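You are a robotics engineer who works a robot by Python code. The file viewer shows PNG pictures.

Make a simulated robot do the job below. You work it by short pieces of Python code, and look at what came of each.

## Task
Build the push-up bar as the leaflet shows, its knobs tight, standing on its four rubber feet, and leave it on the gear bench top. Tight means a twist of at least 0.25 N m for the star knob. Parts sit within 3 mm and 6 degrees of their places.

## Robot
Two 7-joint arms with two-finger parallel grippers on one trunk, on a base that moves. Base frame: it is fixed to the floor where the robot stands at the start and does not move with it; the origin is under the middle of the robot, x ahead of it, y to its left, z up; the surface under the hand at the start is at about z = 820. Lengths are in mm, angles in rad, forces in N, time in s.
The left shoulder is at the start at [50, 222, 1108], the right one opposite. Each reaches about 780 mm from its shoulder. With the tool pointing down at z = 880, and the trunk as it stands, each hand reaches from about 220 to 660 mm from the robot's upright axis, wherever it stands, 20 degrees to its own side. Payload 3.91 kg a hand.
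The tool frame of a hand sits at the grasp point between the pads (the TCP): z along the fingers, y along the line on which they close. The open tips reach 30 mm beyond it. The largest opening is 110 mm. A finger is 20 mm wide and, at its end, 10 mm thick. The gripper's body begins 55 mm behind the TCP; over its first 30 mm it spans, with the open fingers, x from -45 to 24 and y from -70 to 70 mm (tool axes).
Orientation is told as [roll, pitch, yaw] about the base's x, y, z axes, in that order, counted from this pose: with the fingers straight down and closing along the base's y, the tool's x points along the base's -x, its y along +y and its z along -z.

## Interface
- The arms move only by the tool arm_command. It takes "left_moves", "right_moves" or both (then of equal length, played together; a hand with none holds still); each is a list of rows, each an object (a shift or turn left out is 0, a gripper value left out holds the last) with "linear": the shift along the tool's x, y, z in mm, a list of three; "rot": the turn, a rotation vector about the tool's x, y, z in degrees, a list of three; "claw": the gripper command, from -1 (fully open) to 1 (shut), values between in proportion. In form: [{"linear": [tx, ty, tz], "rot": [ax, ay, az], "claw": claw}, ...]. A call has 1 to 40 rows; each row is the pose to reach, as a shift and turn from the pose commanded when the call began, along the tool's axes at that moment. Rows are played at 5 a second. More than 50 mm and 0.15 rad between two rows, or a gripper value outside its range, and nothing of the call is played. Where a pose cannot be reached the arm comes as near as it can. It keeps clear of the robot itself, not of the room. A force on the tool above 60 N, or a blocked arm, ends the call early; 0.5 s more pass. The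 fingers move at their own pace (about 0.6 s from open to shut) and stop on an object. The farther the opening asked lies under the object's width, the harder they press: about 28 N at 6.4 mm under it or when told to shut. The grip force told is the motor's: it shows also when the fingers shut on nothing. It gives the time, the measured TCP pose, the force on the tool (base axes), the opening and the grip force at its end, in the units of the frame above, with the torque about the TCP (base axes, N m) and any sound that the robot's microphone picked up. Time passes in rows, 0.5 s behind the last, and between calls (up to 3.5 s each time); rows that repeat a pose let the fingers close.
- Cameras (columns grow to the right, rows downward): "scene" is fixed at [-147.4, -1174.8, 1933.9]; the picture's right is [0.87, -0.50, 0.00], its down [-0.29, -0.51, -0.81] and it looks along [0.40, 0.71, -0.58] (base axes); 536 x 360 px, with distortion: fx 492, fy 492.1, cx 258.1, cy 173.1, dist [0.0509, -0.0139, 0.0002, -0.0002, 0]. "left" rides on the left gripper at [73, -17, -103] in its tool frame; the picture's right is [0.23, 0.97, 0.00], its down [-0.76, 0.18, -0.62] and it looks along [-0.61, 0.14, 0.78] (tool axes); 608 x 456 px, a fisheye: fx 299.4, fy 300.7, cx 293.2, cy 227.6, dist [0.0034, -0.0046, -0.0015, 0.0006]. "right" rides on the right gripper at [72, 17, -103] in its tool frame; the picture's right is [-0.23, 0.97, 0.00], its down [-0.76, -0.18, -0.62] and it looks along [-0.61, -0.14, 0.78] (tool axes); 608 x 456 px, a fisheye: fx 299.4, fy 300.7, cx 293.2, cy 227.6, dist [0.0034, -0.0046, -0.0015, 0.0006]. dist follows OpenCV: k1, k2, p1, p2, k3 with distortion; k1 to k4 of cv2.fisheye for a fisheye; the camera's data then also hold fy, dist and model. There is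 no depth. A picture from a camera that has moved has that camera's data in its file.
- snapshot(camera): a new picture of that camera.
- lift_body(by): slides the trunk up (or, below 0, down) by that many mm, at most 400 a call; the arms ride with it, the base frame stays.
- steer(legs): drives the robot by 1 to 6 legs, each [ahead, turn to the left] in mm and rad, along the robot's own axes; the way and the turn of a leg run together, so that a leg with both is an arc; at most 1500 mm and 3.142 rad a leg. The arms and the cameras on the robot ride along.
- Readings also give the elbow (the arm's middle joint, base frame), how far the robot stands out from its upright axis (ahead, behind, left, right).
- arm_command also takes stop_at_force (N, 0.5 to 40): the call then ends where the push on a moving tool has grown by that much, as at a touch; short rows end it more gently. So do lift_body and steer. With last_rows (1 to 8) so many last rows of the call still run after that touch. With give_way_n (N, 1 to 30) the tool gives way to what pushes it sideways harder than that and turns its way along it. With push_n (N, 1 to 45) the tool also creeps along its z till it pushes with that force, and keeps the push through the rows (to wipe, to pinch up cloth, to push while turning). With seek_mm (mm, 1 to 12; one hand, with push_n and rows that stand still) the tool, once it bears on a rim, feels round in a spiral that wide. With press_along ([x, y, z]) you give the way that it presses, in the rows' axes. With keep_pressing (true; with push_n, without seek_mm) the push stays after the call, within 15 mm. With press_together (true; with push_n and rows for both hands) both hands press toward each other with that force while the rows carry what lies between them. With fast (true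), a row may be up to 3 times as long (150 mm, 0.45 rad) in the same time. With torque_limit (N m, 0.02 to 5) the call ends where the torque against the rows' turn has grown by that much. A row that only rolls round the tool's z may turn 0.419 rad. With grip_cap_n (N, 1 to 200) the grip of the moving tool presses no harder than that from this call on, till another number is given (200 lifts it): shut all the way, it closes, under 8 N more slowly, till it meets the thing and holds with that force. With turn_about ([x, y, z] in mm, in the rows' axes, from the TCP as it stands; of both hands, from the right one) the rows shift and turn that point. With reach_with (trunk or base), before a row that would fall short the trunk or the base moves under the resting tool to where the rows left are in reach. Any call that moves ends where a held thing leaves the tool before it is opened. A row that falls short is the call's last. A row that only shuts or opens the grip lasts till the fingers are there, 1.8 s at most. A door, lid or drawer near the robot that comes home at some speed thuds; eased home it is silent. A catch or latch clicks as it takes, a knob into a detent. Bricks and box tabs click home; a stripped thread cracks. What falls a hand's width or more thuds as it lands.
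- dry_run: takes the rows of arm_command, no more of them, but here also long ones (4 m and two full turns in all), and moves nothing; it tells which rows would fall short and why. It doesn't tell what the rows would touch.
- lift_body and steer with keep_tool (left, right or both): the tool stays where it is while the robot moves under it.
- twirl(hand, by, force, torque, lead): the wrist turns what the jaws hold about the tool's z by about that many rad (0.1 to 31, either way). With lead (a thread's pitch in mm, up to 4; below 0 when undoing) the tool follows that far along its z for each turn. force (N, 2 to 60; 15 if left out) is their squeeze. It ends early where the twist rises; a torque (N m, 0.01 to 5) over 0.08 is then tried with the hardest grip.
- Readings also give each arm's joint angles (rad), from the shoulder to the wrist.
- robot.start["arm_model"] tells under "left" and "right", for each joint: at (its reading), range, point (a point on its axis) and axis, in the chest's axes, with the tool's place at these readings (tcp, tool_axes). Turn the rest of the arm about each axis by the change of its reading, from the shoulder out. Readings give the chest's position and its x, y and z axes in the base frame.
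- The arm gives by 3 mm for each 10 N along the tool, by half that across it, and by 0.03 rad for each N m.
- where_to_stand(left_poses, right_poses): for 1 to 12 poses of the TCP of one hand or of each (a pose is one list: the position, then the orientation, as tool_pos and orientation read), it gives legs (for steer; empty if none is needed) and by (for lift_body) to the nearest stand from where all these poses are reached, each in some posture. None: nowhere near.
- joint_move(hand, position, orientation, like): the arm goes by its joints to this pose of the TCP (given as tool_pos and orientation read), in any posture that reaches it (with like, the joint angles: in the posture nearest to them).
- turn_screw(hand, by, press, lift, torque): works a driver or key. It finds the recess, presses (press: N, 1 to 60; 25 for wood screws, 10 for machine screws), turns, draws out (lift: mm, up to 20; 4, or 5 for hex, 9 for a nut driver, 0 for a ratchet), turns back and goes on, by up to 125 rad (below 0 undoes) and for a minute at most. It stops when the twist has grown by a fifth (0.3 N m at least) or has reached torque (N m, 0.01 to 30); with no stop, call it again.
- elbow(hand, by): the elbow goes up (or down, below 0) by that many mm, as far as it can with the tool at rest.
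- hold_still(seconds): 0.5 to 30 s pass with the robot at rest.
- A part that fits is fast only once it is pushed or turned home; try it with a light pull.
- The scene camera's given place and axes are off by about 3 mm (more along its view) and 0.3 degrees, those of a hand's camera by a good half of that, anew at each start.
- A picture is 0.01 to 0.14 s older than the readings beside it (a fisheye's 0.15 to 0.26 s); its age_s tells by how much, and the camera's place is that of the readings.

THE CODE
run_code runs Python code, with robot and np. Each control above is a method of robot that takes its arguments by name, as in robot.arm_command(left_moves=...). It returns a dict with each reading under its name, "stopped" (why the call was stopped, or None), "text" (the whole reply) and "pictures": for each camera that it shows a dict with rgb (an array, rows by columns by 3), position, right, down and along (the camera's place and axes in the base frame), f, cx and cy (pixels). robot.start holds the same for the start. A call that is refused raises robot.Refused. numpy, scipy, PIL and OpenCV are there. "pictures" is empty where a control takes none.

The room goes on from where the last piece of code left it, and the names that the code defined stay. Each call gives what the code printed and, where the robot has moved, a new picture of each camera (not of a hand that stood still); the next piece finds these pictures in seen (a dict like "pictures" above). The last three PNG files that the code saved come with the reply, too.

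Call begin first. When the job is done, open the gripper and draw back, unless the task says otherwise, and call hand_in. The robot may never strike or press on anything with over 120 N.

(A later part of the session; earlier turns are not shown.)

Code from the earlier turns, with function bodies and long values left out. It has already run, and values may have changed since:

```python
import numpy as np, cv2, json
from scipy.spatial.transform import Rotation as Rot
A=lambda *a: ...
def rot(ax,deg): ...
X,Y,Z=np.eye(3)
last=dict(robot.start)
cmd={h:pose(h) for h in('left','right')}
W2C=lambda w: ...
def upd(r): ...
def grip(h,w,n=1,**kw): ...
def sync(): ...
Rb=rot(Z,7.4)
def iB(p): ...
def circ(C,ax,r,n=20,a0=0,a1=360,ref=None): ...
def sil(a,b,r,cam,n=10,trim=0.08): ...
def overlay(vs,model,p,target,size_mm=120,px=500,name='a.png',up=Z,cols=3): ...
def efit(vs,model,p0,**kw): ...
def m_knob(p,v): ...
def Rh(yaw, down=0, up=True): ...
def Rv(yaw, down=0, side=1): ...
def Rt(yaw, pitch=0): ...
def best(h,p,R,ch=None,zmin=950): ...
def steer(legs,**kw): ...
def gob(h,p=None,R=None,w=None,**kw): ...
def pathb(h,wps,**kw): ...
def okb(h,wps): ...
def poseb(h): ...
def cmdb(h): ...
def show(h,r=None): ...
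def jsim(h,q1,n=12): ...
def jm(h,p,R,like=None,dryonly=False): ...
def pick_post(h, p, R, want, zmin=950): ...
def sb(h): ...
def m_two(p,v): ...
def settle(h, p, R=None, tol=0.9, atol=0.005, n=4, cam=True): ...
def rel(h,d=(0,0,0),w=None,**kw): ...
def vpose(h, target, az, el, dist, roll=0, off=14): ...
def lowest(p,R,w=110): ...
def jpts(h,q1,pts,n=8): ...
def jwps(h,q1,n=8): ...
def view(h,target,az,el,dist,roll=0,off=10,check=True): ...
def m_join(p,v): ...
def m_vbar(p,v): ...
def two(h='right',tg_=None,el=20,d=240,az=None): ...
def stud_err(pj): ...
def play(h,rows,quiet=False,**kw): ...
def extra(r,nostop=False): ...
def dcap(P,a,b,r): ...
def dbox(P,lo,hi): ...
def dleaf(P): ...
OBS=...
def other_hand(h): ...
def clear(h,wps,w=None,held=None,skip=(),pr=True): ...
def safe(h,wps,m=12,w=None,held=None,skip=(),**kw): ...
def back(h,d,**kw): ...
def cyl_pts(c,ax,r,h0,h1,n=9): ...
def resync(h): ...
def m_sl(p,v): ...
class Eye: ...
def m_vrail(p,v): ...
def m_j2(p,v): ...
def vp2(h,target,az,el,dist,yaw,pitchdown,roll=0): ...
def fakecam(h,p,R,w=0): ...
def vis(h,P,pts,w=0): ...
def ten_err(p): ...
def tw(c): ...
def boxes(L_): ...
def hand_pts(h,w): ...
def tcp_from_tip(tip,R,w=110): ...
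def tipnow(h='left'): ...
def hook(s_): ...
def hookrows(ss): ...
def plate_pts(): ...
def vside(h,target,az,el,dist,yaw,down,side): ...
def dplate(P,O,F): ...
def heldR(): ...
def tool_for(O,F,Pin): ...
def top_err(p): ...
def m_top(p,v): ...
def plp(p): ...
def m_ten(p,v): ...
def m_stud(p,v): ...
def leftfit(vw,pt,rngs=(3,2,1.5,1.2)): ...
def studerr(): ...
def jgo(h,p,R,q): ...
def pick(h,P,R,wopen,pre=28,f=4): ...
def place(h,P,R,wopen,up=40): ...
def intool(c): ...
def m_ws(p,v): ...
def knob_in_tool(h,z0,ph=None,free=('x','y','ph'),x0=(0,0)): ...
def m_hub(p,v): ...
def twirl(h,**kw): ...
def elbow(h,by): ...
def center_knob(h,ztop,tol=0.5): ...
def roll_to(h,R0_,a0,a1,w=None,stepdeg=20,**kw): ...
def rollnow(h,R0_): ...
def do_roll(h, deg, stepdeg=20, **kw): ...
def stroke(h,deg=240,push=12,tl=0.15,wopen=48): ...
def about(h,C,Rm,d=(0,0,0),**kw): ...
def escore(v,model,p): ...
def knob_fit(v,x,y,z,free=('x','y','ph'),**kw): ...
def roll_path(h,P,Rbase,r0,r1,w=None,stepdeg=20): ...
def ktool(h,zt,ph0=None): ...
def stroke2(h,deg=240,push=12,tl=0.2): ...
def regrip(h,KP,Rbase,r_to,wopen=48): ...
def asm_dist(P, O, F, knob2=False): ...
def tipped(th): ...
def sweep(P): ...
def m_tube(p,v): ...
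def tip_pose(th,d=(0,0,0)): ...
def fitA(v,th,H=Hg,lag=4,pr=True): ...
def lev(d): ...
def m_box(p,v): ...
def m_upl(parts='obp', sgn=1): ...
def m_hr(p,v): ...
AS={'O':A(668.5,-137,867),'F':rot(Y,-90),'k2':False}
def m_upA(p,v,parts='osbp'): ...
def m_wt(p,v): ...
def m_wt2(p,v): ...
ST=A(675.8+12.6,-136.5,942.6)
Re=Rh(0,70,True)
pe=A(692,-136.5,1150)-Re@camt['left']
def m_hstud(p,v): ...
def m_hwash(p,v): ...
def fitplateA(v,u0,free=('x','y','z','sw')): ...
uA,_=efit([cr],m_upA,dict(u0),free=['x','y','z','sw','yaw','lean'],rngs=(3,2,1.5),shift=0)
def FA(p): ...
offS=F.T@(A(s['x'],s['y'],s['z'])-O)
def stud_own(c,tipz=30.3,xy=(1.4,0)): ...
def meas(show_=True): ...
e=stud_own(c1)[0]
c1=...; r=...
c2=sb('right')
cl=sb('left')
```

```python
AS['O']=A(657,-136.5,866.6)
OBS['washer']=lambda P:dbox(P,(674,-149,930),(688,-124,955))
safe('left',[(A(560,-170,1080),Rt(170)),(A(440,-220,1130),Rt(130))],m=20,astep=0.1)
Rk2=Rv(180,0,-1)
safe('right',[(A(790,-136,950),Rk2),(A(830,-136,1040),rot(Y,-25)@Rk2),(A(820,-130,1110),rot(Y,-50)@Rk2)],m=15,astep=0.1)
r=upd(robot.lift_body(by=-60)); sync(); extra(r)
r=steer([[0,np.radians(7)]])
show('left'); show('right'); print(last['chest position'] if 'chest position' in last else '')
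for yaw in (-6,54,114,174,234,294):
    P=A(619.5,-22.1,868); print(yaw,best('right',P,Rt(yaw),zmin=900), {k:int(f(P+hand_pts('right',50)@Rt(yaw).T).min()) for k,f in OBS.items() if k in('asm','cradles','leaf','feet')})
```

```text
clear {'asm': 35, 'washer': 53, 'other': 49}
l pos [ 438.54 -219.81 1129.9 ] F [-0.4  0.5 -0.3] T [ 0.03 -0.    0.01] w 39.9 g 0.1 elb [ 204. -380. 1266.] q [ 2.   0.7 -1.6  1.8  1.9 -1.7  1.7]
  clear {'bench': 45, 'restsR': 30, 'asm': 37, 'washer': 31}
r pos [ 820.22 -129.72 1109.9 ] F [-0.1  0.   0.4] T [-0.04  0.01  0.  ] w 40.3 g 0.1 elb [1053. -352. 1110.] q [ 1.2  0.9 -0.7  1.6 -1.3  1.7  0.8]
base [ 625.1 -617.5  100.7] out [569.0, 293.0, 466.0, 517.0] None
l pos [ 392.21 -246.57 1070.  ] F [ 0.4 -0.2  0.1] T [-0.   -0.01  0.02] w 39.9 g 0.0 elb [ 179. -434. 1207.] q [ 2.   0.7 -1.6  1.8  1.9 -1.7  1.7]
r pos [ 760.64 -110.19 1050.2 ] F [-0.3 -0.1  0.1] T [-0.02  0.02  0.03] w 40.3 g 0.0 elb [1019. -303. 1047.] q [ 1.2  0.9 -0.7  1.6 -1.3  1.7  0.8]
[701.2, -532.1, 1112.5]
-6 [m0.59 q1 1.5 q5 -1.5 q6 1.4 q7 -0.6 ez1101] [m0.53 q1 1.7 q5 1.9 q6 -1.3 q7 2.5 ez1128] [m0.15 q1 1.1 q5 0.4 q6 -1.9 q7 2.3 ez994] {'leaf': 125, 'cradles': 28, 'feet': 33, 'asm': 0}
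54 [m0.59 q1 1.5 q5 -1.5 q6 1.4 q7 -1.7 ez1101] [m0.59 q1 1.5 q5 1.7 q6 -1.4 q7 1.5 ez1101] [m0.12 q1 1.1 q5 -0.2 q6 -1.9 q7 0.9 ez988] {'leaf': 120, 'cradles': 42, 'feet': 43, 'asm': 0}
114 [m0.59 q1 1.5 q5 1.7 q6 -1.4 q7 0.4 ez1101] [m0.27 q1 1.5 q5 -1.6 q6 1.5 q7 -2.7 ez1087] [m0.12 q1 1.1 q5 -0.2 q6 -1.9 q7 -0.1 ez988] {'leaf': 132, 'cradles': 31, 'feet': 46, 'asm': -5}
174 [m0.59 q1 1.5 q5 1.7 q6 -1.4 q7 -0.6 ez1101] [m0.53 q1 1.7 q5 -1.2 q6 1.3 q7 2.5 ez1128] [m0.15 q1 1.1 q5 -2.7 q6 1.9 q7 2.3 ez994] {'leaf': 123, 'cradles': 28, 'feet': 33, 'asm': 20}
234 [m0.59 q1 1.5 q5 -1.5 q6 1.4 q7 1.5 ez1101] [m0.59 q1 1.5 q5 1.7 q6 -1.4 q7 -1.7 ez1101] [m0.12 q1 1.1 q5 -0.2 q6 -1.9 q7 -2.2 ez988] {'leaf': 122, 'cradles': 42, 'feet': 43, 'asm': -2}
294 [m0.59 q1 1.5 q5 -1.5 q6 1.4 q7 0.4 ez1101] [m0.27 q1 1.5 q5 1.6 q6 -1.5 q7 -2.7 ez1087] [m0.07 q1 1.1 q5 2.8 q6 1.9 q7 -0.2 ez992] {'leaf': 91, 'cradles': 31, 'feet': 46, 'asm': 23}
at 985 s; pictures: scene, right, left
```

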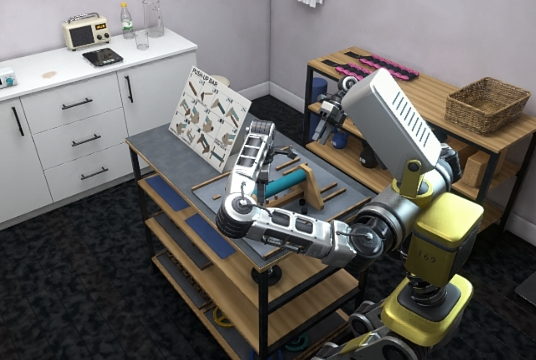

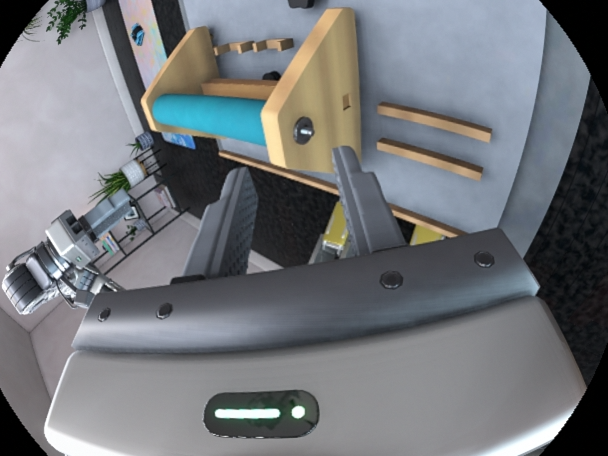

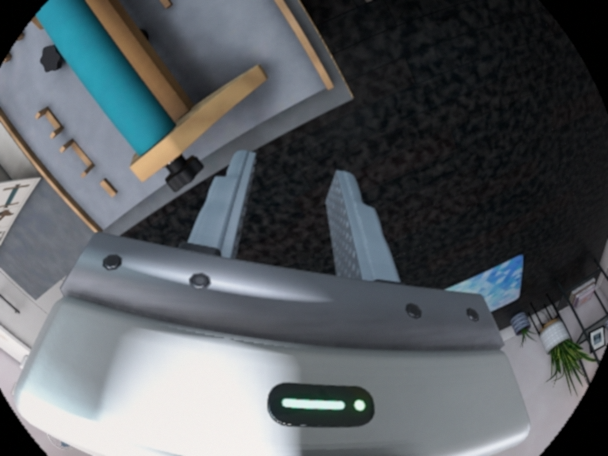

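```python
Rn=Rt(294); Pk=A(619.5,-22.1,868)
safe('right',[(A(720,-60,1060),rot(Y,-75)@Rk2),(A(630,-22,1040),Rn,W2C(50)),(Pk+Z*60,Rn)],m=15,w=50,astep=0.1,step=20)
c=sb('right'); k=knob_fit(c,619.5,-22.1,851.5)
overlay([c],m_knob,k,A(619.5,-22,851),100,500)
```

```text
clear {'cradles': 54, 'knobL': 46, 'asm': 39}
r pos [617.86 -23.98 929.7 ] F [-0.1  0.1  0. ] T [ 0.04 -0.02  0.02] w 50.4 g 0.1 elb [ 818. -229. 1100.] q [ 1.5  0.2 -1.4  0.9 -1.7  1.6  0.4]
  knob x 617.63 y -22.76 z 851.50 ph -6.2 score 7.93
at 989 s; pictures: scene, right, a.png
```

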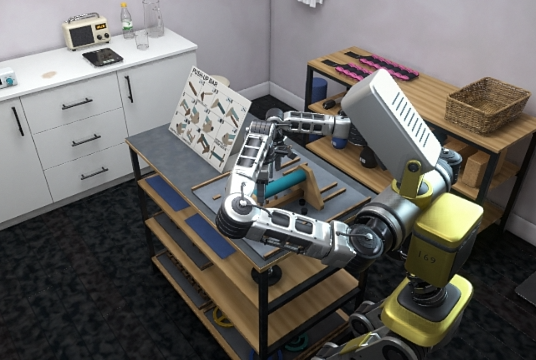

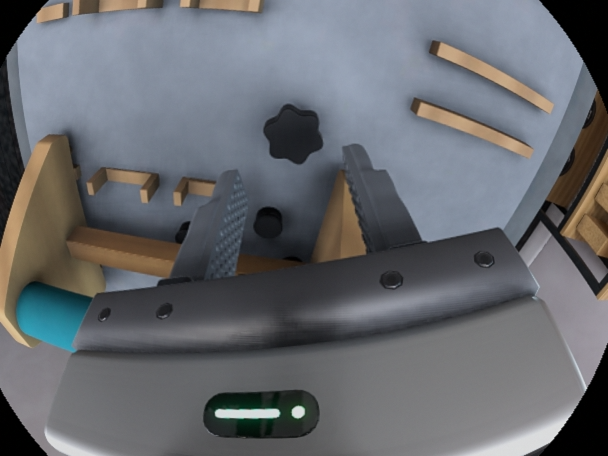

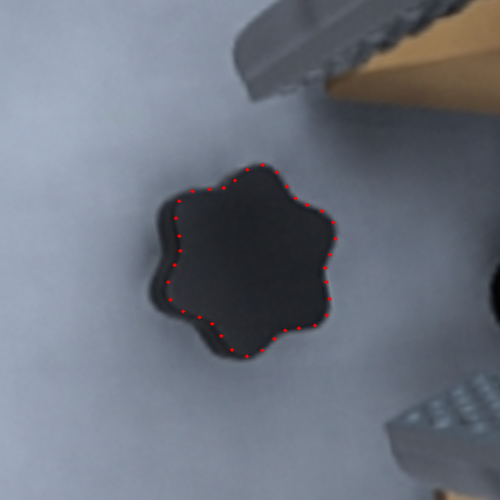

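```python
OBS.pop('knobL',None)
Pk=A(618,-22.5,868)
gob('right',Pk+Z*22,Rn,step=10,quiet=True); settle('right',Pk+Z*22,Rn,tol=1.0,n=2)
rel('right',(0,0,-22),step=3,stop_at_force=4)
for it in range(4):
    c=sb('right'); zt=c['T'][0][2]-851.5; g=intool(c); k=knob_fit(g,0,0,zt)
    if abs(k['x'])<0.5 and abs(k['y'])<0.9: break
    rel('right',c['T'][1]@A(k['x']*0.7,k['y']*0.7,0),quiet=True)
print(Rot.from_matrix(c['T'][1]@Rn.T).as_rotvec()*1000)
grip('right',0,2)
c=sb('right'); zt=c['T'][0][2]-851.5; g=intool(c); kT=knob_fit(g,0,0,zt)
rel('right',(0,0,30),step=4)
c=sb('right'); g=intool(c); kT2=knob_fit(g,0,0,zt)
overlay([g],m_knob,kT2,A(0,0,zt),80,500,up=X)
```

```text
settle right 2 err [ 1.07 -0.41 -0.74] mrad [ 0.3 -1.2  0.4]
r pos [617.28 -20.67 868.5 ] F [-0.1 -0.5  0.7] T [0.01 0.01 0.01] w 50.4 g 0.1 elb [ 815. -231. 1071.] q [ 1.4  0.2 -1.4  0.8 -1.7  1.5  0.4]
  knob x -0.80 y -0.09 z 17.37 ph 0.2 score 6.71
  knob x -0.79 y 0.02 z 17.49 ph 0.4 score 6.59
  knob x 0.55 y 0.43 z 16.52 ph 0.3 score 6.54
  knob x 0.71 y -1.01 z 16.85 ph 0.2 score 6.52
[-1.56  2.16  1.55]
r pos [618.07 -23.1  866.3 ] F [0.7 0.  0. ] T [ 0.02 -0.02 -0.02] w 34.8 g 28.0 elb [ 818. -233. 1073.] q [ 1.4  0.2 -1.4  0.8 -1.7  1.5  0.4]
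  knob x 0.99 y -0.14 z 15.78 ph -0.2 score 6.55
r pos [617.95 -22.48 899.3 ] F [-0.2 -0.7 -0.7] T [-0.02  0.01 -0.01] w 34.8 g 27.5 elb [ 817. -231. 1084.] q [ 1.5  0.2 -1.4  0.9 -1.7  1.6  0.4]
  knob x 1.03 y -0.30 z 15.78 ph -1.1 score 6.16
at 1002 s; pictures: scene, right, a.png
```

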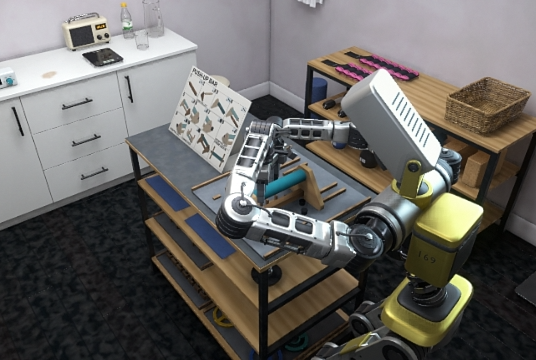

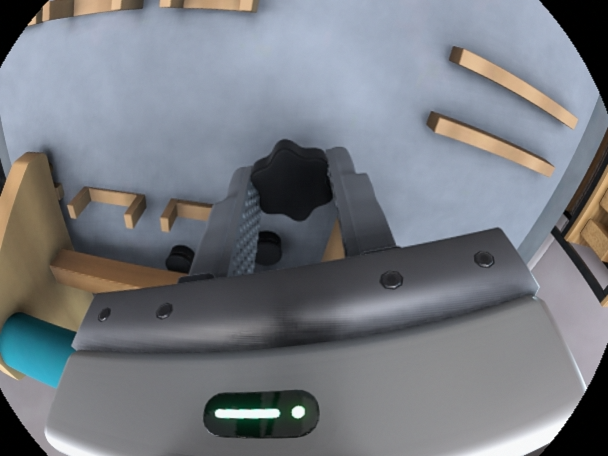

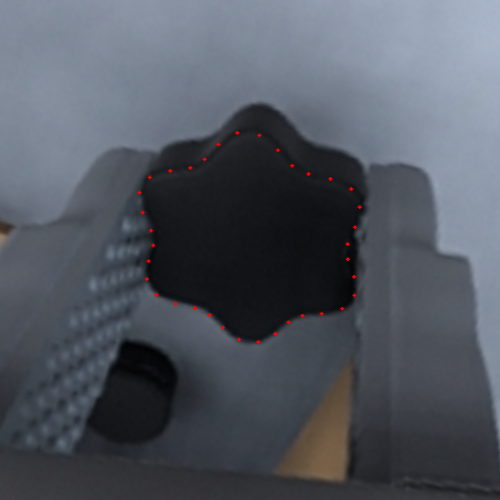

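```python
KX=A(1.0,-0.2,38.5)   # hub end in the tool
Rup=Rh(180,0,True)
def kpose(roll,gap):
    R=Rup@rot(Z,roll); return A(687.4+gap,-137,942.5)-R@KX,R
for ro in (-85,-75,0,90,120,130,140):
    p,R=kpose(ro,-10); print(ro,best('right',p,R,zmin=880),{k:int(f(p+hand_pts('right',50)@R.T).min()) for k,f in OBS.items() if k in('bench','restsR','railsL','rim')})
print('eye',best('left',pe,Re)); 
for ro in (0,30,-30): print('Lknob',ro,best('left',A(657-220-17.4-25-16,-137,942.5),Rh(0,0,True)@rot(Z,ro),zmin=900))
```

```text
-85 [m0.72 q1 0.3 q5 2.1 q6 -1.2 q7 0.4 ez884] [m0.47 q1 1.5 q5 0.4 q6 1.0 q7 2.5 ez1094] [m0.25 q1 1.7 q5 -2.6 q6 -1.0 q7 -0.7 ez1117] {'bench': 40, 'rim': 116, 'railsL': 109, 'restsR': 29}
-75 [m0.72 q1 0.3 q5 2.1 q6 -1.2 q7 0.5 ez884] [m0.39 q1 0.3 q5 -1.0 q6 1.2 q7 -2.6 ez884] [m0.35 q1 1.6 q5 0.5 q6 1.0 q7 2.7 ez1105] {'bench': 35, 'rim': 111, 'railsL': 121, 'restsR': 28}
0 [m0.88 q1 0.7 q5 -0.2 q6 0.9 q7 -1.8 ez1005] [m0.72 q1 0.3 q5 2.1 q6 -1.2 q7 1.8 ez884] [m0.25 q1 1.7 q5 -2.6 q6 -1.0 q7 0.8 ez1116] {'bench': 65, 'rim': 92, 'railsL': 92, 'restsR': 53}
90 [m0.88 q1 0.7 q5 -0.2 q6 0.9 q7 -0.2 ez1006] [m0.25 q1 1.7 q5 -2.6 q6 -1.0 q7 2.3 ez1117] [m0.13 q1 0.3 q5 2.1 q6 -1.2 q7 -2.9 ez884] {'bench': 44, 'rim': 102, 'railsL': 77, 'restsR': 28}
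120 [m0.87 q1 0.7 q5 -0.2 q6 0.9 q7 0.3 ez1006] [m0.66 q1 0.3 q5 2.1 q6 -1.2 q7 -2.3 ez884] [m0.14 q1 1.7 q5 -2.6 q6 -1.0 q7 2.9 ez1117] {'bench': 32, 'rim': 93, 'railsL': 78, 'restsR': 26}
130 [m0.87 q1 0.7 q5 -0.2 q6 0.9 q7 0.5 ez1006] [m0.72 q1 0.3 q5 2.1 q6 -1.2 q7 -2.2 ez884] [m0.04 q1 1.8 q5 -2.5 q6 -1.1 q7 2.9 ez1138] {'bench': 22, 'rim': 100, 'railsL': 77, 'restsR': 30}
140 [m0.87 q1 0.7 q5 -0.2 q6 0.9 q7 0.6 ez1006] [m0.72 q1 0.3 q5 2.1 q6 -1.2 q7 -2.0 ez884] [m0.04 q1 1.5 q5 -2.8 q6 -0.9 q7 -3.0 ez1094] {'bench': 14, 'rim': 105, 'railsL': 83, 'restsR': 32}
eye [m0.41 q1 1.8 q5 -1.2 q6 1.4 q7 -0.6 ez1175] [m0.41 q1 1.8 q5 1.9 q6 -1.4 q7 2.6 ez1175]
Lknob 0 [m0.50 q1 1.3 q5 -0.0 q6 1.5 q7 -1.9 ez1039] [m0.39 q1 0.9 q5 2.4 q6 -1.6 q7 1.5 ez963] [m0.22 q1 1.5 q5 -2.6 q6 -1.6 q7 1.0 ez1092]
Lknob 30 [m0.50 q1 1.3 q5 -0.0 q6 1.5 q7 -2.4 ez1039] [m0.39 q1 0.9 q5 2.4 q6 -1.6 q7 1.0 ez963] [m0.22 q1 1.5 q5 -2.6 q6 -1.6 q7 0.5 ez1092]
Lknob -30 [m0.50 q1 1.3 q5 -0.0 q6 1.5 q7 -1.4 ez1039] [m0.39 q1 0.9 q5 2.4 q6 -1.6 q7 2.1 ez963] [m0.22 q1 1.5 q5 -2.6 q6 -1.6 q7 1.5 ez1092]
at 1002 s; pictures: none, as the robot has not moved
```

```python
held=cyl_pts(A(1,0,0),Z,20,15,39)
wps=[(A(625,-20,1000),Rn),(A(720,-60,1060),rot(Y,20)@Rt(270)),(A(800,-120,1010),rot(Y,60)@Rt(270)),kpose(90,60)]
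safe('right',wps,m=15,held=held,astep=0.1,step=20)
wps=[kpose(45,50),kpose(0,40),kpose(-35,30),kpose(-65,20)]
safe('right',wps,m=12,held=held,astep=0.12,step=20)
wps=[(A(470,-200,1090),Rt(150)),(A(560,-160,1070),Rt(180)),(pe,Re)]
safe('left',wps,m=15,astep=0.1)
cl=sb('left'); cr=sb('right')
overlay([cl,cr],None,None,ST+X*10,110,600)
```

```text
clear {'bench': 42, 'cradles': 44, 'feet': 56, 'railsL': 64, 'restsR': 35, 'asm': 25, 'washer': 59}
r pos [ 782.71 -138.26  942.5 ] F [0.1 0.5 1.1] T [ 0.03 -0.02 -0.01] w 34.8 g 27.9 elb [1079. -399. 1001.] q [ 0.5  1.1 -0.7  1.6 -0.3  1.1 -0.2]
  clear {'bench': 30, 'restsR': 15, 'asm': 25, 'washer': 19}
r pos [ 745.22 -135.01  943.1 ] F [ 0.8 -0.2 -0.8] T [-0.03  0.02  0.  ] w 34.8 g 27.6 elb [1021. -408.  909.] q [ 0.3  0.8 -0.2  1.6 -0.8  1.2 -2.5]
  clear {'asm': 28, 'washer': 44, 'other': 45}
l pos [ 659.12 -153.47 1029.2 ] F [-0.6 -0.   0.3] T [-0.03 -0.01  0.  ] w 39.9 g 0.0 elb [ 363. -327. 1183.] q [ 1.8  0.  -1.6  1.2  2.  -1.4  2.6]
at 1017 s; pictures: scene, right, left, a.png
```

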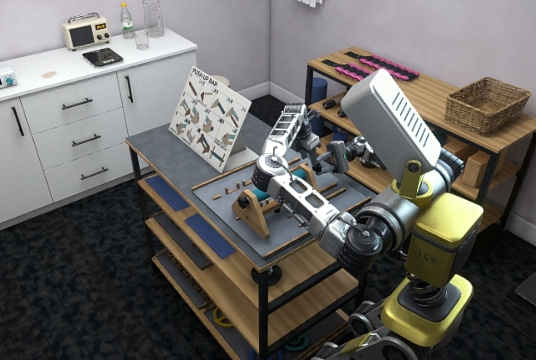

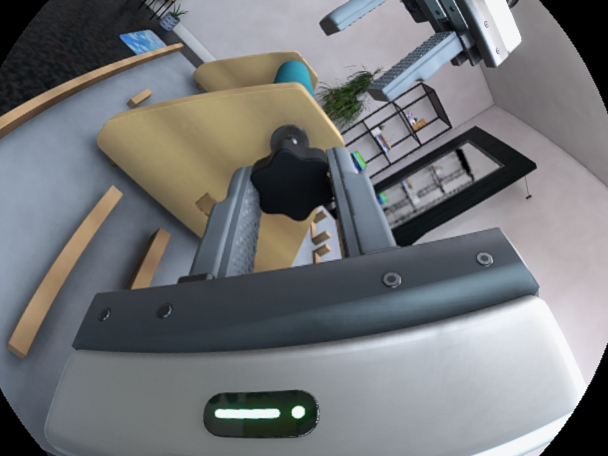

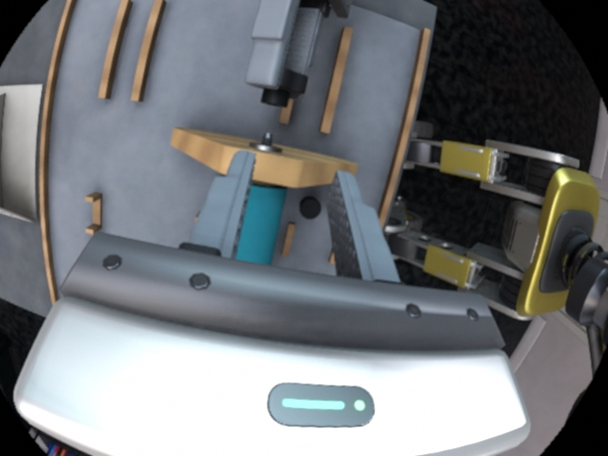

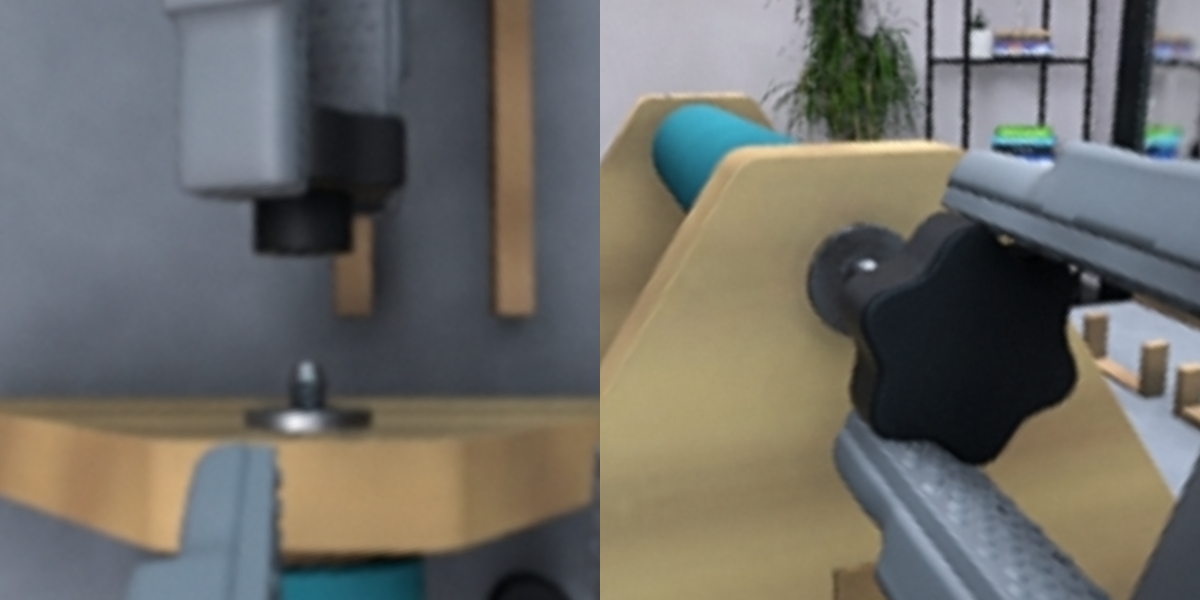

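```python
safe('right',[kpose(-85,14)],m=8,held=held,astep=0.1)
def m_hhub(p,v):
    O=A(p['x'],p['y'],p['z']); c=v['position']
    return sil(O+X*1,O+X*7,p['r'],c,6,0.05)+[circ(O,X,p['r']-0.2,8,120,240,ref=c-O)]
def meask(show_=True):
    cl=sb('left'); cr=sb('right'); Pt,Rtl=cr['T']
    s,_=efit([cl],m_hstud,dict(x=687.4,y=-137.5,z=ST[2],ax=X,L=8),free=['x','y'],rngs=(3,2,1.5),shift=0,verbose=False)
    Wp=Pt+Rtl@KX
    w,_=efit([cl],m_hhub,dict(x=Wp[0],y=Wp[1],z=ST[2],r=9.2),free=['x','y'],rngs=(3,2,1.5),shift=0,verbose=False)
    e,u=stud_own(cr,KX[2],KX[:2])
    print('left: stud %.2f %.2f gap %.1f db %.2f | own'%(s['x'],s['y'],w['x']-s['x'],s['y']-w['y']),e,'axis',Rtl[:,2].round(4))
    if show_:
        overlay([cl],lambda p,v:m_hstud(s,v)+m_hhub(w,v),None,ST+X*5,70,600,name='a.png')
        overlay([cr],m_upA,u,A(675,-137,910),220,700,name='b.png')
    return A(e[0],s['y']-w['y'],e[2])
e=meask()
```

```text
clear {'bench': 32, 'restsR': 24, 'asm': 21, 'washer': 13, 'other': 45}
r pos [ 739.04 -136.02  942.5 ] F [ 0.2 -0.3 -0.2] T [ 0.    0.   -0.02] w 34.8 g 28.0 elb [1010. -408.  896.] q [ 0.3  0.7 -0.2  1.6 -0.9  1.3 -2.8]
left: stud 687.00 -137.89 gap 14.4 db -0.99 | own [-13.61  -0.96  -0.25] axis [-1.  0. -0.]
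at 1019 s; pictures: scene, right, a.png, b.png
```

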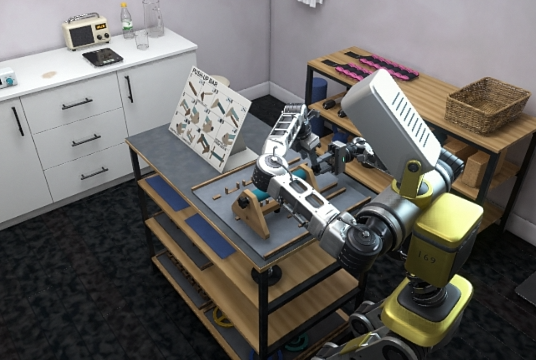

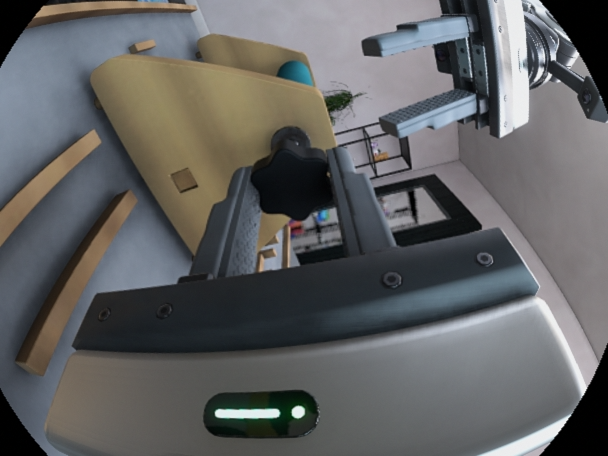

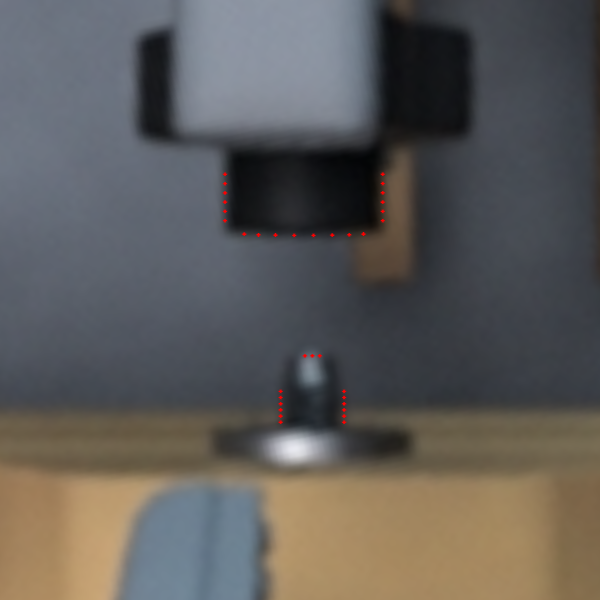

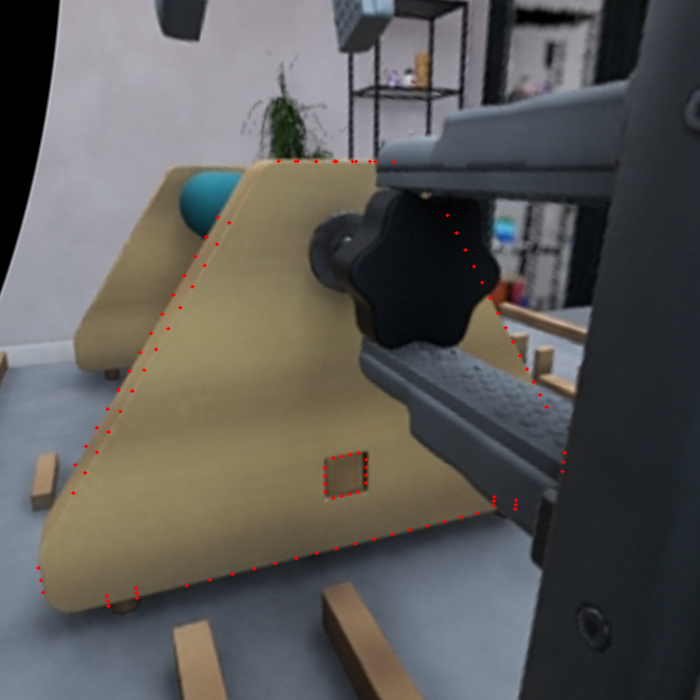

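```python
rel('right',(e[0]+4,e[1]*0.7,e[2]*0.7),step=1.5,stop_at_force=3)
for it in range(3):
    e=meask(False)
    if abs(e[1])<0.5 and abs(e[2])<0.6: break
    rel('right',(-0.5,e[1]*0.6,e[2]*0.6),quiet=True)
r=rel('right',(e[0]-3,0,0),step=0.6,stop_at_force=2.5)
cl=sb('left'); cr=sb('right'); print(stud_own(cr,KX[2],KX[:2])[0])
overlay([cl],None,None,ST,70,600,name='a.png')
```

```text
r pos [ 728.88 -135.81  942.7 ] F [-0.4  0.8  0.3] T [-0.02  0.02  0.  ] w 34.8 g 28.0 elb [1001. -404.  895.] q [ 0.3  0.7 -0.2  1.6 -0.9  1.2 -2.8]
left: stud 686.79 -137.98 gap 4.8 db -1.01 | own [-3.87 -0.73  0.18] axis [-1. -0. -0.]
left: stud 686.93 -137.90 gap 4.1 db -0.09 | own [-3.27  0.15  0.16] axis [-1.  0. -0.]
r pos [ 721.88 -136.92  942.7 ] F [-0.1  0.7 -0.8] T [-0.02 -0.04  0.02] w 34.8 g 28.3 elb [1000. -407.  893.] q [ 0.3  0.7 -0.2  1.6 -0.9  1.2 -2.8]
[ 3.96  0.54 -1.01]
at 1027 s; pictures: scene, right, a.png
```

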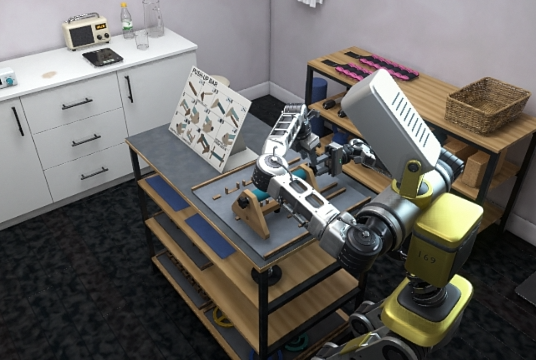

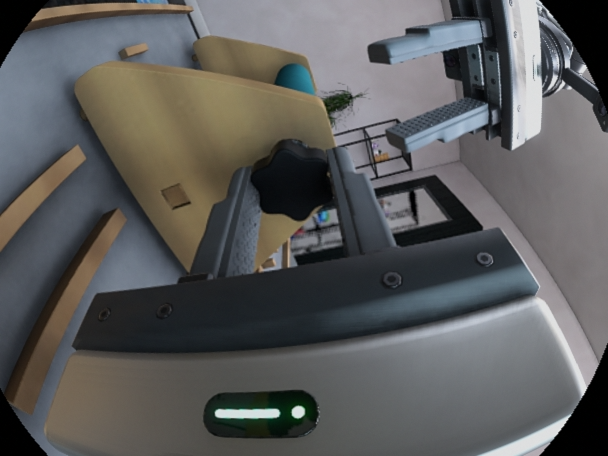

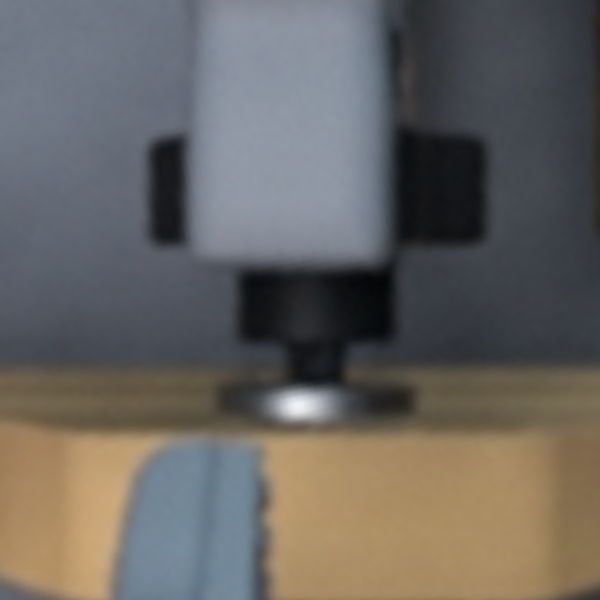

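```python
r=rel('right',(-2.5,0,-0.4),step=0.3,stop_at_force=2.5)
cl=sb('left'); cr=sb('right'); print(stud_own(cr,KX[2],KX[:2])[0])
overlay([cl],None,None,ST,70,600,name='a.png')
K1=A(657-220-17.4-25,-137,942.5)   # outer face of knob 1
RL0=Rh(0,0,True)
wps=[(A(540,-150,1070),Rh(0,65,True),W2C(54)),(A(400,-140,1050),Rh(0,40,True)),(A(320,-137,980),Rh(0,12,True)),(K1-X*70,RL0)]
print(clear('left',wps,w=54),okb('left',wps))
```

```text
[stopped in row 9 (right hand): the force on the tool changed by as much as ; 1.0 mm short]
r pos [ 720.19 -137.5   942.7 ] F [ 0.2  0.8 -0.4] T [0.03 0.15 0.01] w 34.8 g 27.6 elb [ 997. -406.  894.] q [ 0.3  0.7 -0.2  1.6 -0.9  1.2 -2.8]
[4.82 0.37 0.18]
  clear {'asm': 33, 'washer': 51, 'other': 38}
33.70978628328286 True
at 1031 s; pictures: scene, a.png
```

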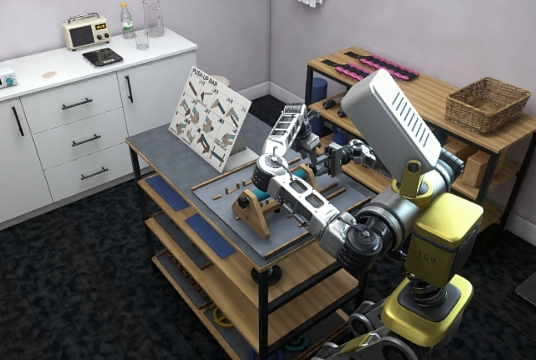

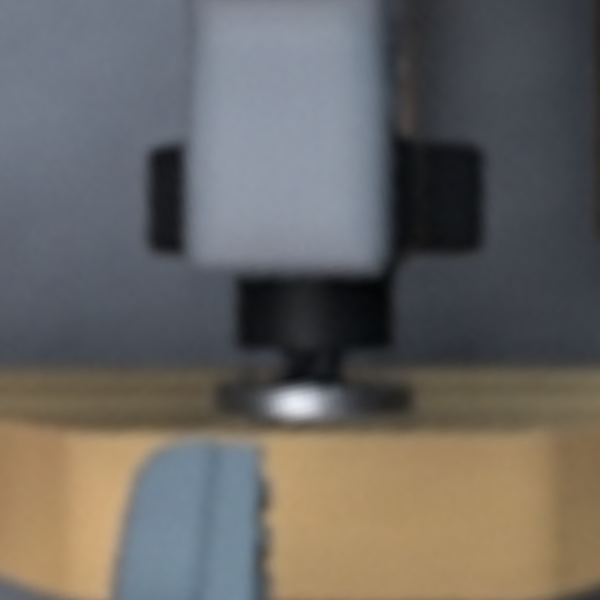

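```python
pathb('left',wps,astep=0.1); show('right')
c=sb('left'); g=intool(c); zt=(c['T'][1].T@(K1-c['T'][0]))[2]
k=knob_fit(g,0,0,zt); k3=knob_fit(g,k['x'],k['y'],zt,free=('x','y','z','ph'))
def m_upB(p,v): return m_upA(p,v)
uB,_=efit([c],m_upA,dict(x=657-237.4,y=-137,z=866.6,yaw=0,sw=0,lean=0),free=['x','y','z','sw','yaw','lean'],rngs=(5,3,2,1.5),shift=0)
overlay([g],m_knob,k,A(0,0,zt),100,500,up=X,name='a.png'); overlay([c],m_upA,uB,A(420,-137,910),240,700,name='b.png')
```

```text
l pos [ 323.35 -138.5   946.  ] F [-0.1  0.2 -0.4] T [ 0.01 -0.   -0.01] w 53.7 g 0.1 elb [ 213. -413.  993.] q [ 1.   0.6 -0.9  0.7  2.6 -1.8  1.4]
r pos [ 720.27 -137.61  942.7 ] F [ 0.1  0.2 -0.6] T [-0.01  0.12 -0.01] w 34.8 g 27.3 elb [ 998. -408.  894.] q [ 0.3  0.7 -0.2  1.6 -0.9  1.2 -2.8]
  knob x -1.69 y 0.03 z 71.73 ph -25.6 score 7.11
  knob x -0.60 y -0.21 z 69.21 ph -25.8 score 7.22
x=418.25(0.29) y=-137.32(0.10) z=866.68(0.16) sw=-0.12(0.17) yaw=-0.08(0.31) lean=-0.51(0.29) | n [68] med 0.24 dv 0.0
at 1036 s; pictures: scene, left, a.png, b.png
```

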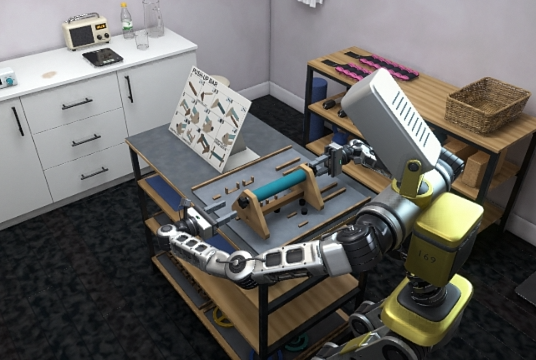

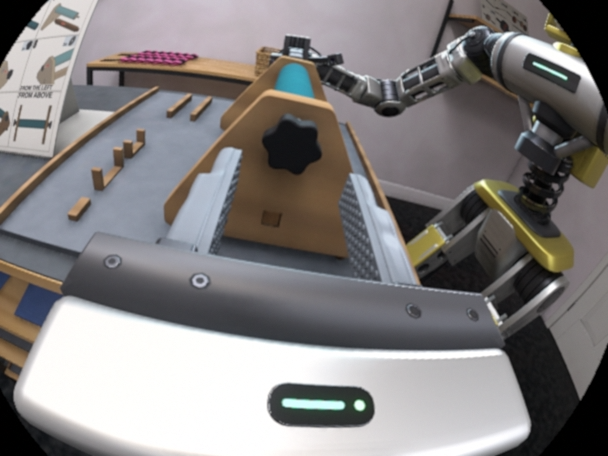

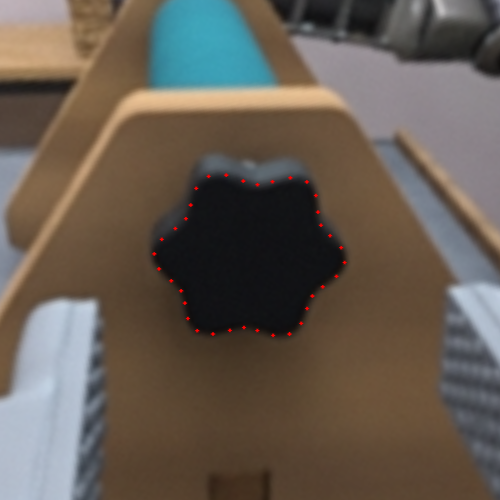

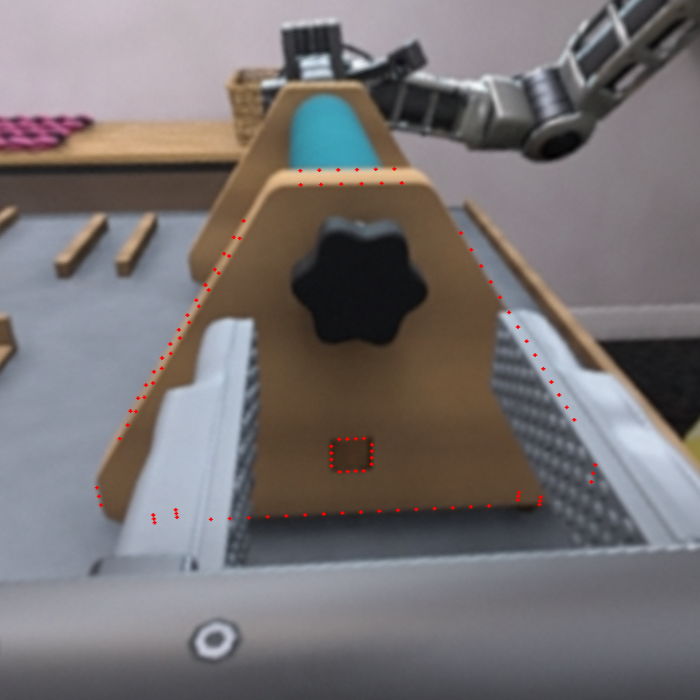

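```python
K1=A(392.7,-137.3,942.7); RL1=RL0@rot(Z,-25.7)
safe('left',[(K1-X*40,RL1)],m=8,w=54,astep=0.1,step=10)
gob('left',K1-X*12,RL1,step=3,stop_at_force=3)
for it in range(4):
    c=sb('left'); g=intool(c); zt=(c['T'][1].T@(K1-c['T'][0]))[2]; k=knob_fit(g,0,0,zt)
    if abs(k['x'])<1.2 and abs(k['y'])<0.6 and abs(k['ph'])<1.2: break
    p,R=cmdb('left'); gob('left',p+R@A(k['x']*0.6,k['y']*0.65,0),R@rot(Z,k['ph']*0.8),quiet=True)
overlay([g],m_knob,k,A(0,0,zt),100,500,up=X,name='a.png')
show('left'); show('right')
```

```text
clear {'bench': 64, 'asm': 17}
l pos [ 350.6 -137.6  944.5] F [-0.4  0.6  0.4] T [ 0.01 -0.   -0.01] w 53.7 g 0.0 elb [ 209. -416.  983.] q [ 1.   0.6 -0.9  0.8  2.6 -1.7  1.9]
l pos [ 379.59 -136.43  944.7 ] F [ 0.3 -0.5 -0.7] T [-0.01  0.02  0.01] w 53.7 g 0.0 elb [ 213. -425.  968.] q [ 0.9  0.6 -0.8  0.9  2.5 -1.6  2. ]
  knob x -1.53 y -1.15 z 13.11 ph -0.4 score 5.97
  knob x -0.51 y -0.77 z 12.89 ph 0.5 score 5.66
  knob x -0.41 y -0.41 z 13.52 ph -0.5 score 5.58
l pos [ 380.17 -137.41  944.1 ] F [ 0.3 -0.1  0.2] T [-0.02 -0.01 -0.04] w 53.7 g 0.0 elb [ 216. -426.  968.] q [ 0.9  0.6 -0.8  0.9  2.5 -1.6  2. ]
r pos [ 720.29 -137.52  942.7 ] F [-0.4 -0.  -0.4] T [-0.02  0.08  0.02] w 34.8 g 27.8 elb [1001. -404.  891.] q [ 0.3  0.7 -0.2  1.6 -0.9  1.2 -2.8]
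at 1042 s; pictures: scene, left, a.png
```

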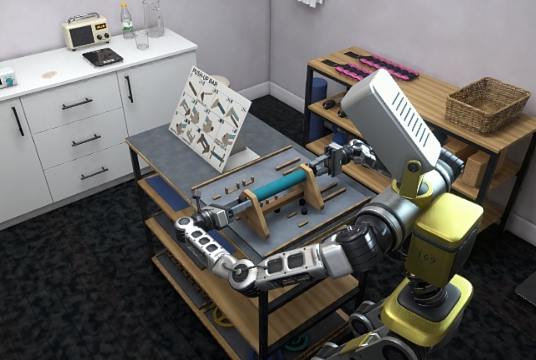

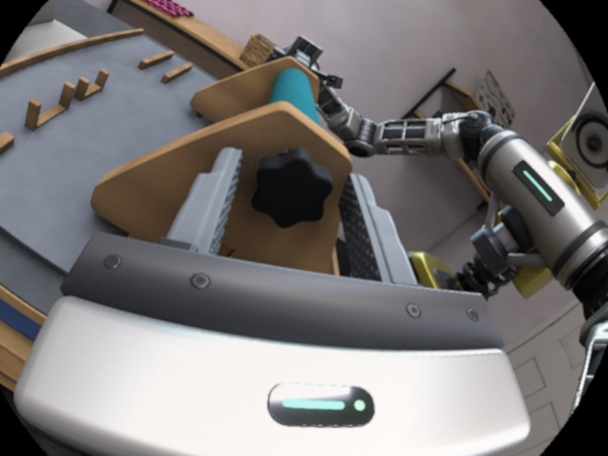

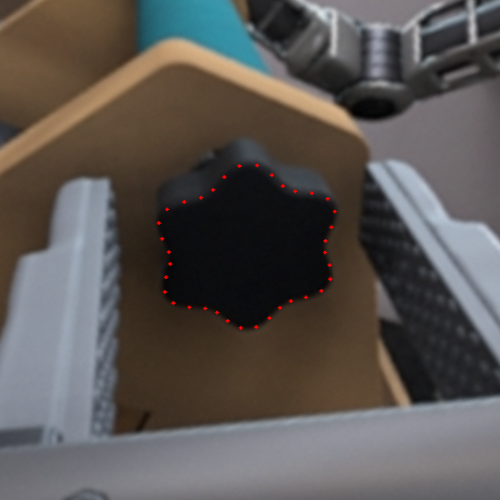

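```python
grip('left',38,quiet=True); grip('left',0,2); show('right')
def ft(h,r=None):
    r=r or last; return iB(r[h+'_ft_force']),iB(r[h+'_torque'])
def still(h,d=(0,0,0),n=3):
    p,R=cmd[h]; p=p+Rb@A(*d); return play(h,[(p,R,None)]*n,quiet=True)
def preload(target,tol=1.5,n=5):
    for i in range(n):
        F,T_=ft('right')
        if abs(F[0]-target)<tol: break
        still('right',(float(np.clip(-(target-F[0])*0.45,-1.5,1.5)),0,0))
    print('  preload',ft('right')[0].round(1),ft('left')[0].round(1))
def screw(deg,ecc=(0,0),lead=1.25,tl=0.25,stepdeg=9):
    p,R=cmd['right']; E=A(ecc[0],ecc[1],0); C=p+R@E; n=int(np.ceil(abs(deg)/stepdeg)); rows=[]
    for a in np.linspace(0,deg,n+1)[1:]:
        Rn_=R@rot(Z,a); rows.append((C-Rn_@E+R[:,2]*lead*a/360,Rn_,None))
    r=play('right',rows+[rows[-1]]*2,quiet=True,torque_limit=tl)
    M=Rup.T@poseb('right')[1]
    print('roll %.0f'%np.degrees(np.arctan2(M[1,0],M[0,0])),'pos',poseb('right')[0],'R',ft('right')[0].round(1),ft('right')[1],'L',ft('left')[0].round(1),ft('left')[1],'w',last['right_grip_width']); return r
still('right'); preload(6)
for i in range(2):
    r=screw(36,KX[:2])
    if r['stopped']: break
```

```text
l pos [ 380.07 -137.4   944.  ] F [ 0.5  0.6 -0.7] T [0.   0.   0.01] w 34.8 g 27.9 elb [ 212. -425.  970.] q [ 0.9  0.6 -0.8  0.9  2.5 -1.6  2. ]
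r pos [ 720.18 -137.6   942.7 ] F [-0.2 -0.4  0.5] T [-0.02  0.11 -0.02] w 34.8 g 28.1 elb [1001. -404.  891.] q [ 0.3  0.7 -0.2  1.6 -0.9  1.2 -2.8]
  preload [ 5.5 -0.   1.8] [-4.3  0.7 -0.7]
roll -49 pos [ 718.43 -136.27  941.5 ] R [ 4.7  0.4 -1.9] [0.02 0.1  0.01] L [-5.4 -0.3 -0.3] [ 0.01 -0.06 -0.02] w 34.8
roll -13 pos [ 719.74 -137.85  940.4 ] R [ 3.6 -0.8  0.2] [0.05 0.16 0.06] L [-4.1  0.1  0.6] [-0.03  0.01  0.  ] w 34.8
at 1050 s; pictures: scene, right, left
```

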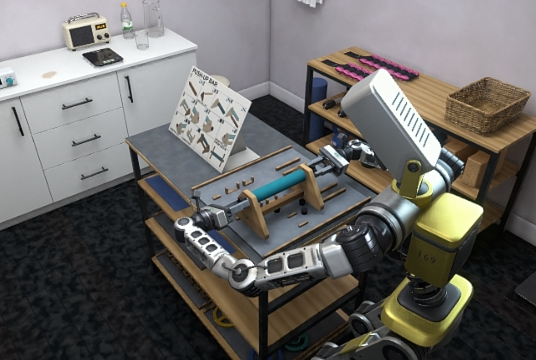

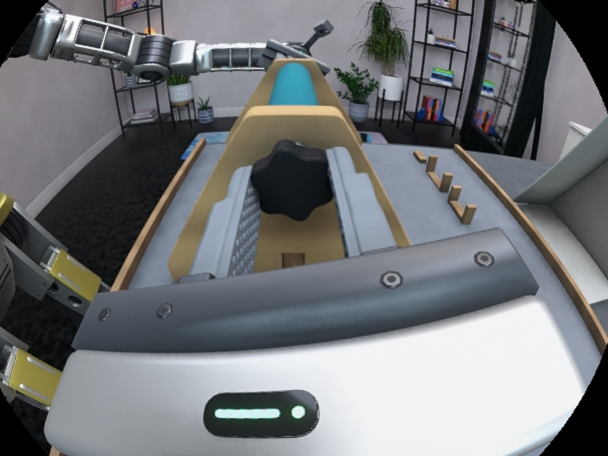

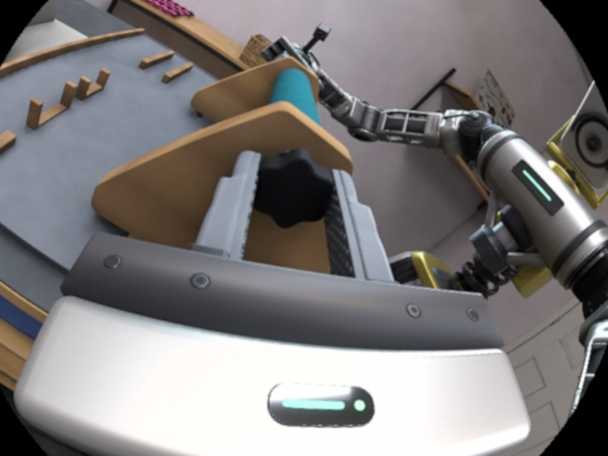

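```python
for i in range(4):
    preload(6,n=2)
    r=screw(36,KX[:2])
    if r['stopped']: break
cr=sb('right'); print(stud_own(cr,KX[2],KX[:2])[0])
for i in range(7):
    still('right',(0.9,0,0)); print(poseb('right')[0],ft('right')[0].round(1),ft('left')[0].round(1))
    if ft('right')[0][0]<-4: break
cr=sb('right'); print(stud_own(cr,KX[2],KX[:2])[0])
```

```text
preload [ 6.   0.5 -0.4] [-6.1  0.6  0. ]
roll 23 pos [ 718.12 -138.65  941.3 ] R [ 7.1 -0.5 -1.1] [0.04 0.24 0.28] L [-6.1  0.2 -0.8] [-0.08 -0.07 -0.06] w 34.8
  preload [ 7.1 -0.5 -1.1] [-6.1  0.2 -0.8]
roll 59 pos [ 718.06 -139.14  941.5 ] R [ 7.7 -0.7 -0.4] [0.03 0.23 0.12] L [-6.4  0.9  0.3] [ 0.02 -0.03 -0.1 ] w 34.8
  preload [ 6.3 -0.7 -1.4] [-5.1  2.   0.3]
roll 95 pos [ 716.45 -139.13  941.6 ] R [ 6.7 -0.1  0.6] [0.   0.39 0.08] L [-6.  -0.1  0.2] [-0.05  0.01 -0.05] w 34.8
  preload [ 6.7 -0.1  0.6] [-6.  -0.1  0.2]
roll 131 pos [ 717.48 -136.65  943.1 ] R [ 5.9 -0.1  0. ] [0.04 0.3  0.12] L [-5.6  1.1  0.1] [-0.03 -0.05  0.05] w 34.8
[ 6.95 -0.38 -0.13]
[ 717.62 -137.07  943.5 ] [ 3.6 -0.8 -1.2] [-4.8 -0.1  0.9]
[ 717.02 -137.8   942.8 ] [4.  0.2 0. ] [-4.7  0.5  0.1]
[ 717.46 -137.55  942.8 ] [ 2.1 -0.2 -1.1] [-2.7 -0.1 -0.1]
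[ 717.45 -137.65  942.8 ] [ 1.8  1.  -1.4] [-3.9  0.1  0. ]
[ 717.55 -137.66  942.8 ] [ 2.3  0.3 -0.2] [-3.6 -0.3 -0.6]
[ 719.51 -138.83  942.1 ] [0.8 0.2 0.1] [-1.6 -0.3 -0.2]
[ 719.98 -139.09  942.2 ] [-0.1  1.6 -1.4] [-0.9 -0.5  0.1]
[ 4.82  0.79 -0.12]
at 1064 s; pictures: scene, right
```

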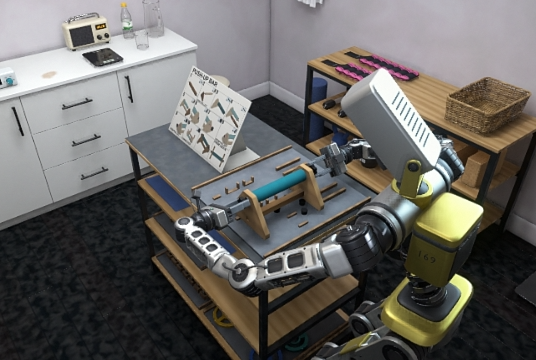

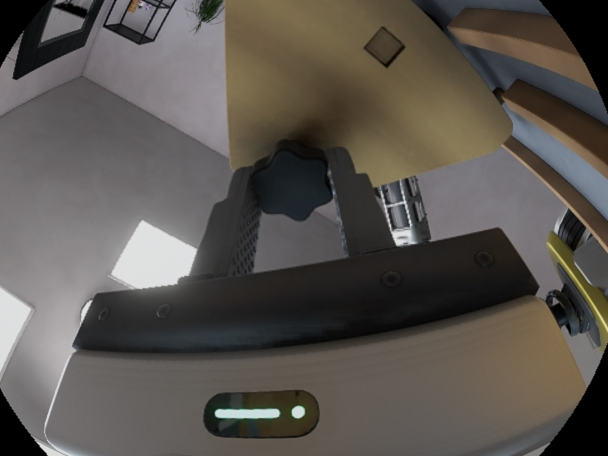

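```python
n_=0
for i in range(6):
    still('right',(0.8,0,0)); n_+=1; print(poseb('right')[0],ft('right')[0].round(1),ft('right')[1],ft('left')[0].round(1))
    if ft('right')[0][0]<-3.5: break
```

```text
[ 719.82 -137.25  943.3 ] [-1.8  0.9 -1.3] [-0.01  0.18 -0.06] [-0.7  0.8  0.2]
[ 721.03 -138.82  941.8 ] [-3.6  1.3  0.4] [ 0.04  0.19 -0.09] [ 1.9 -0.6  0. ]
at 1066 s; pictures: scene
```

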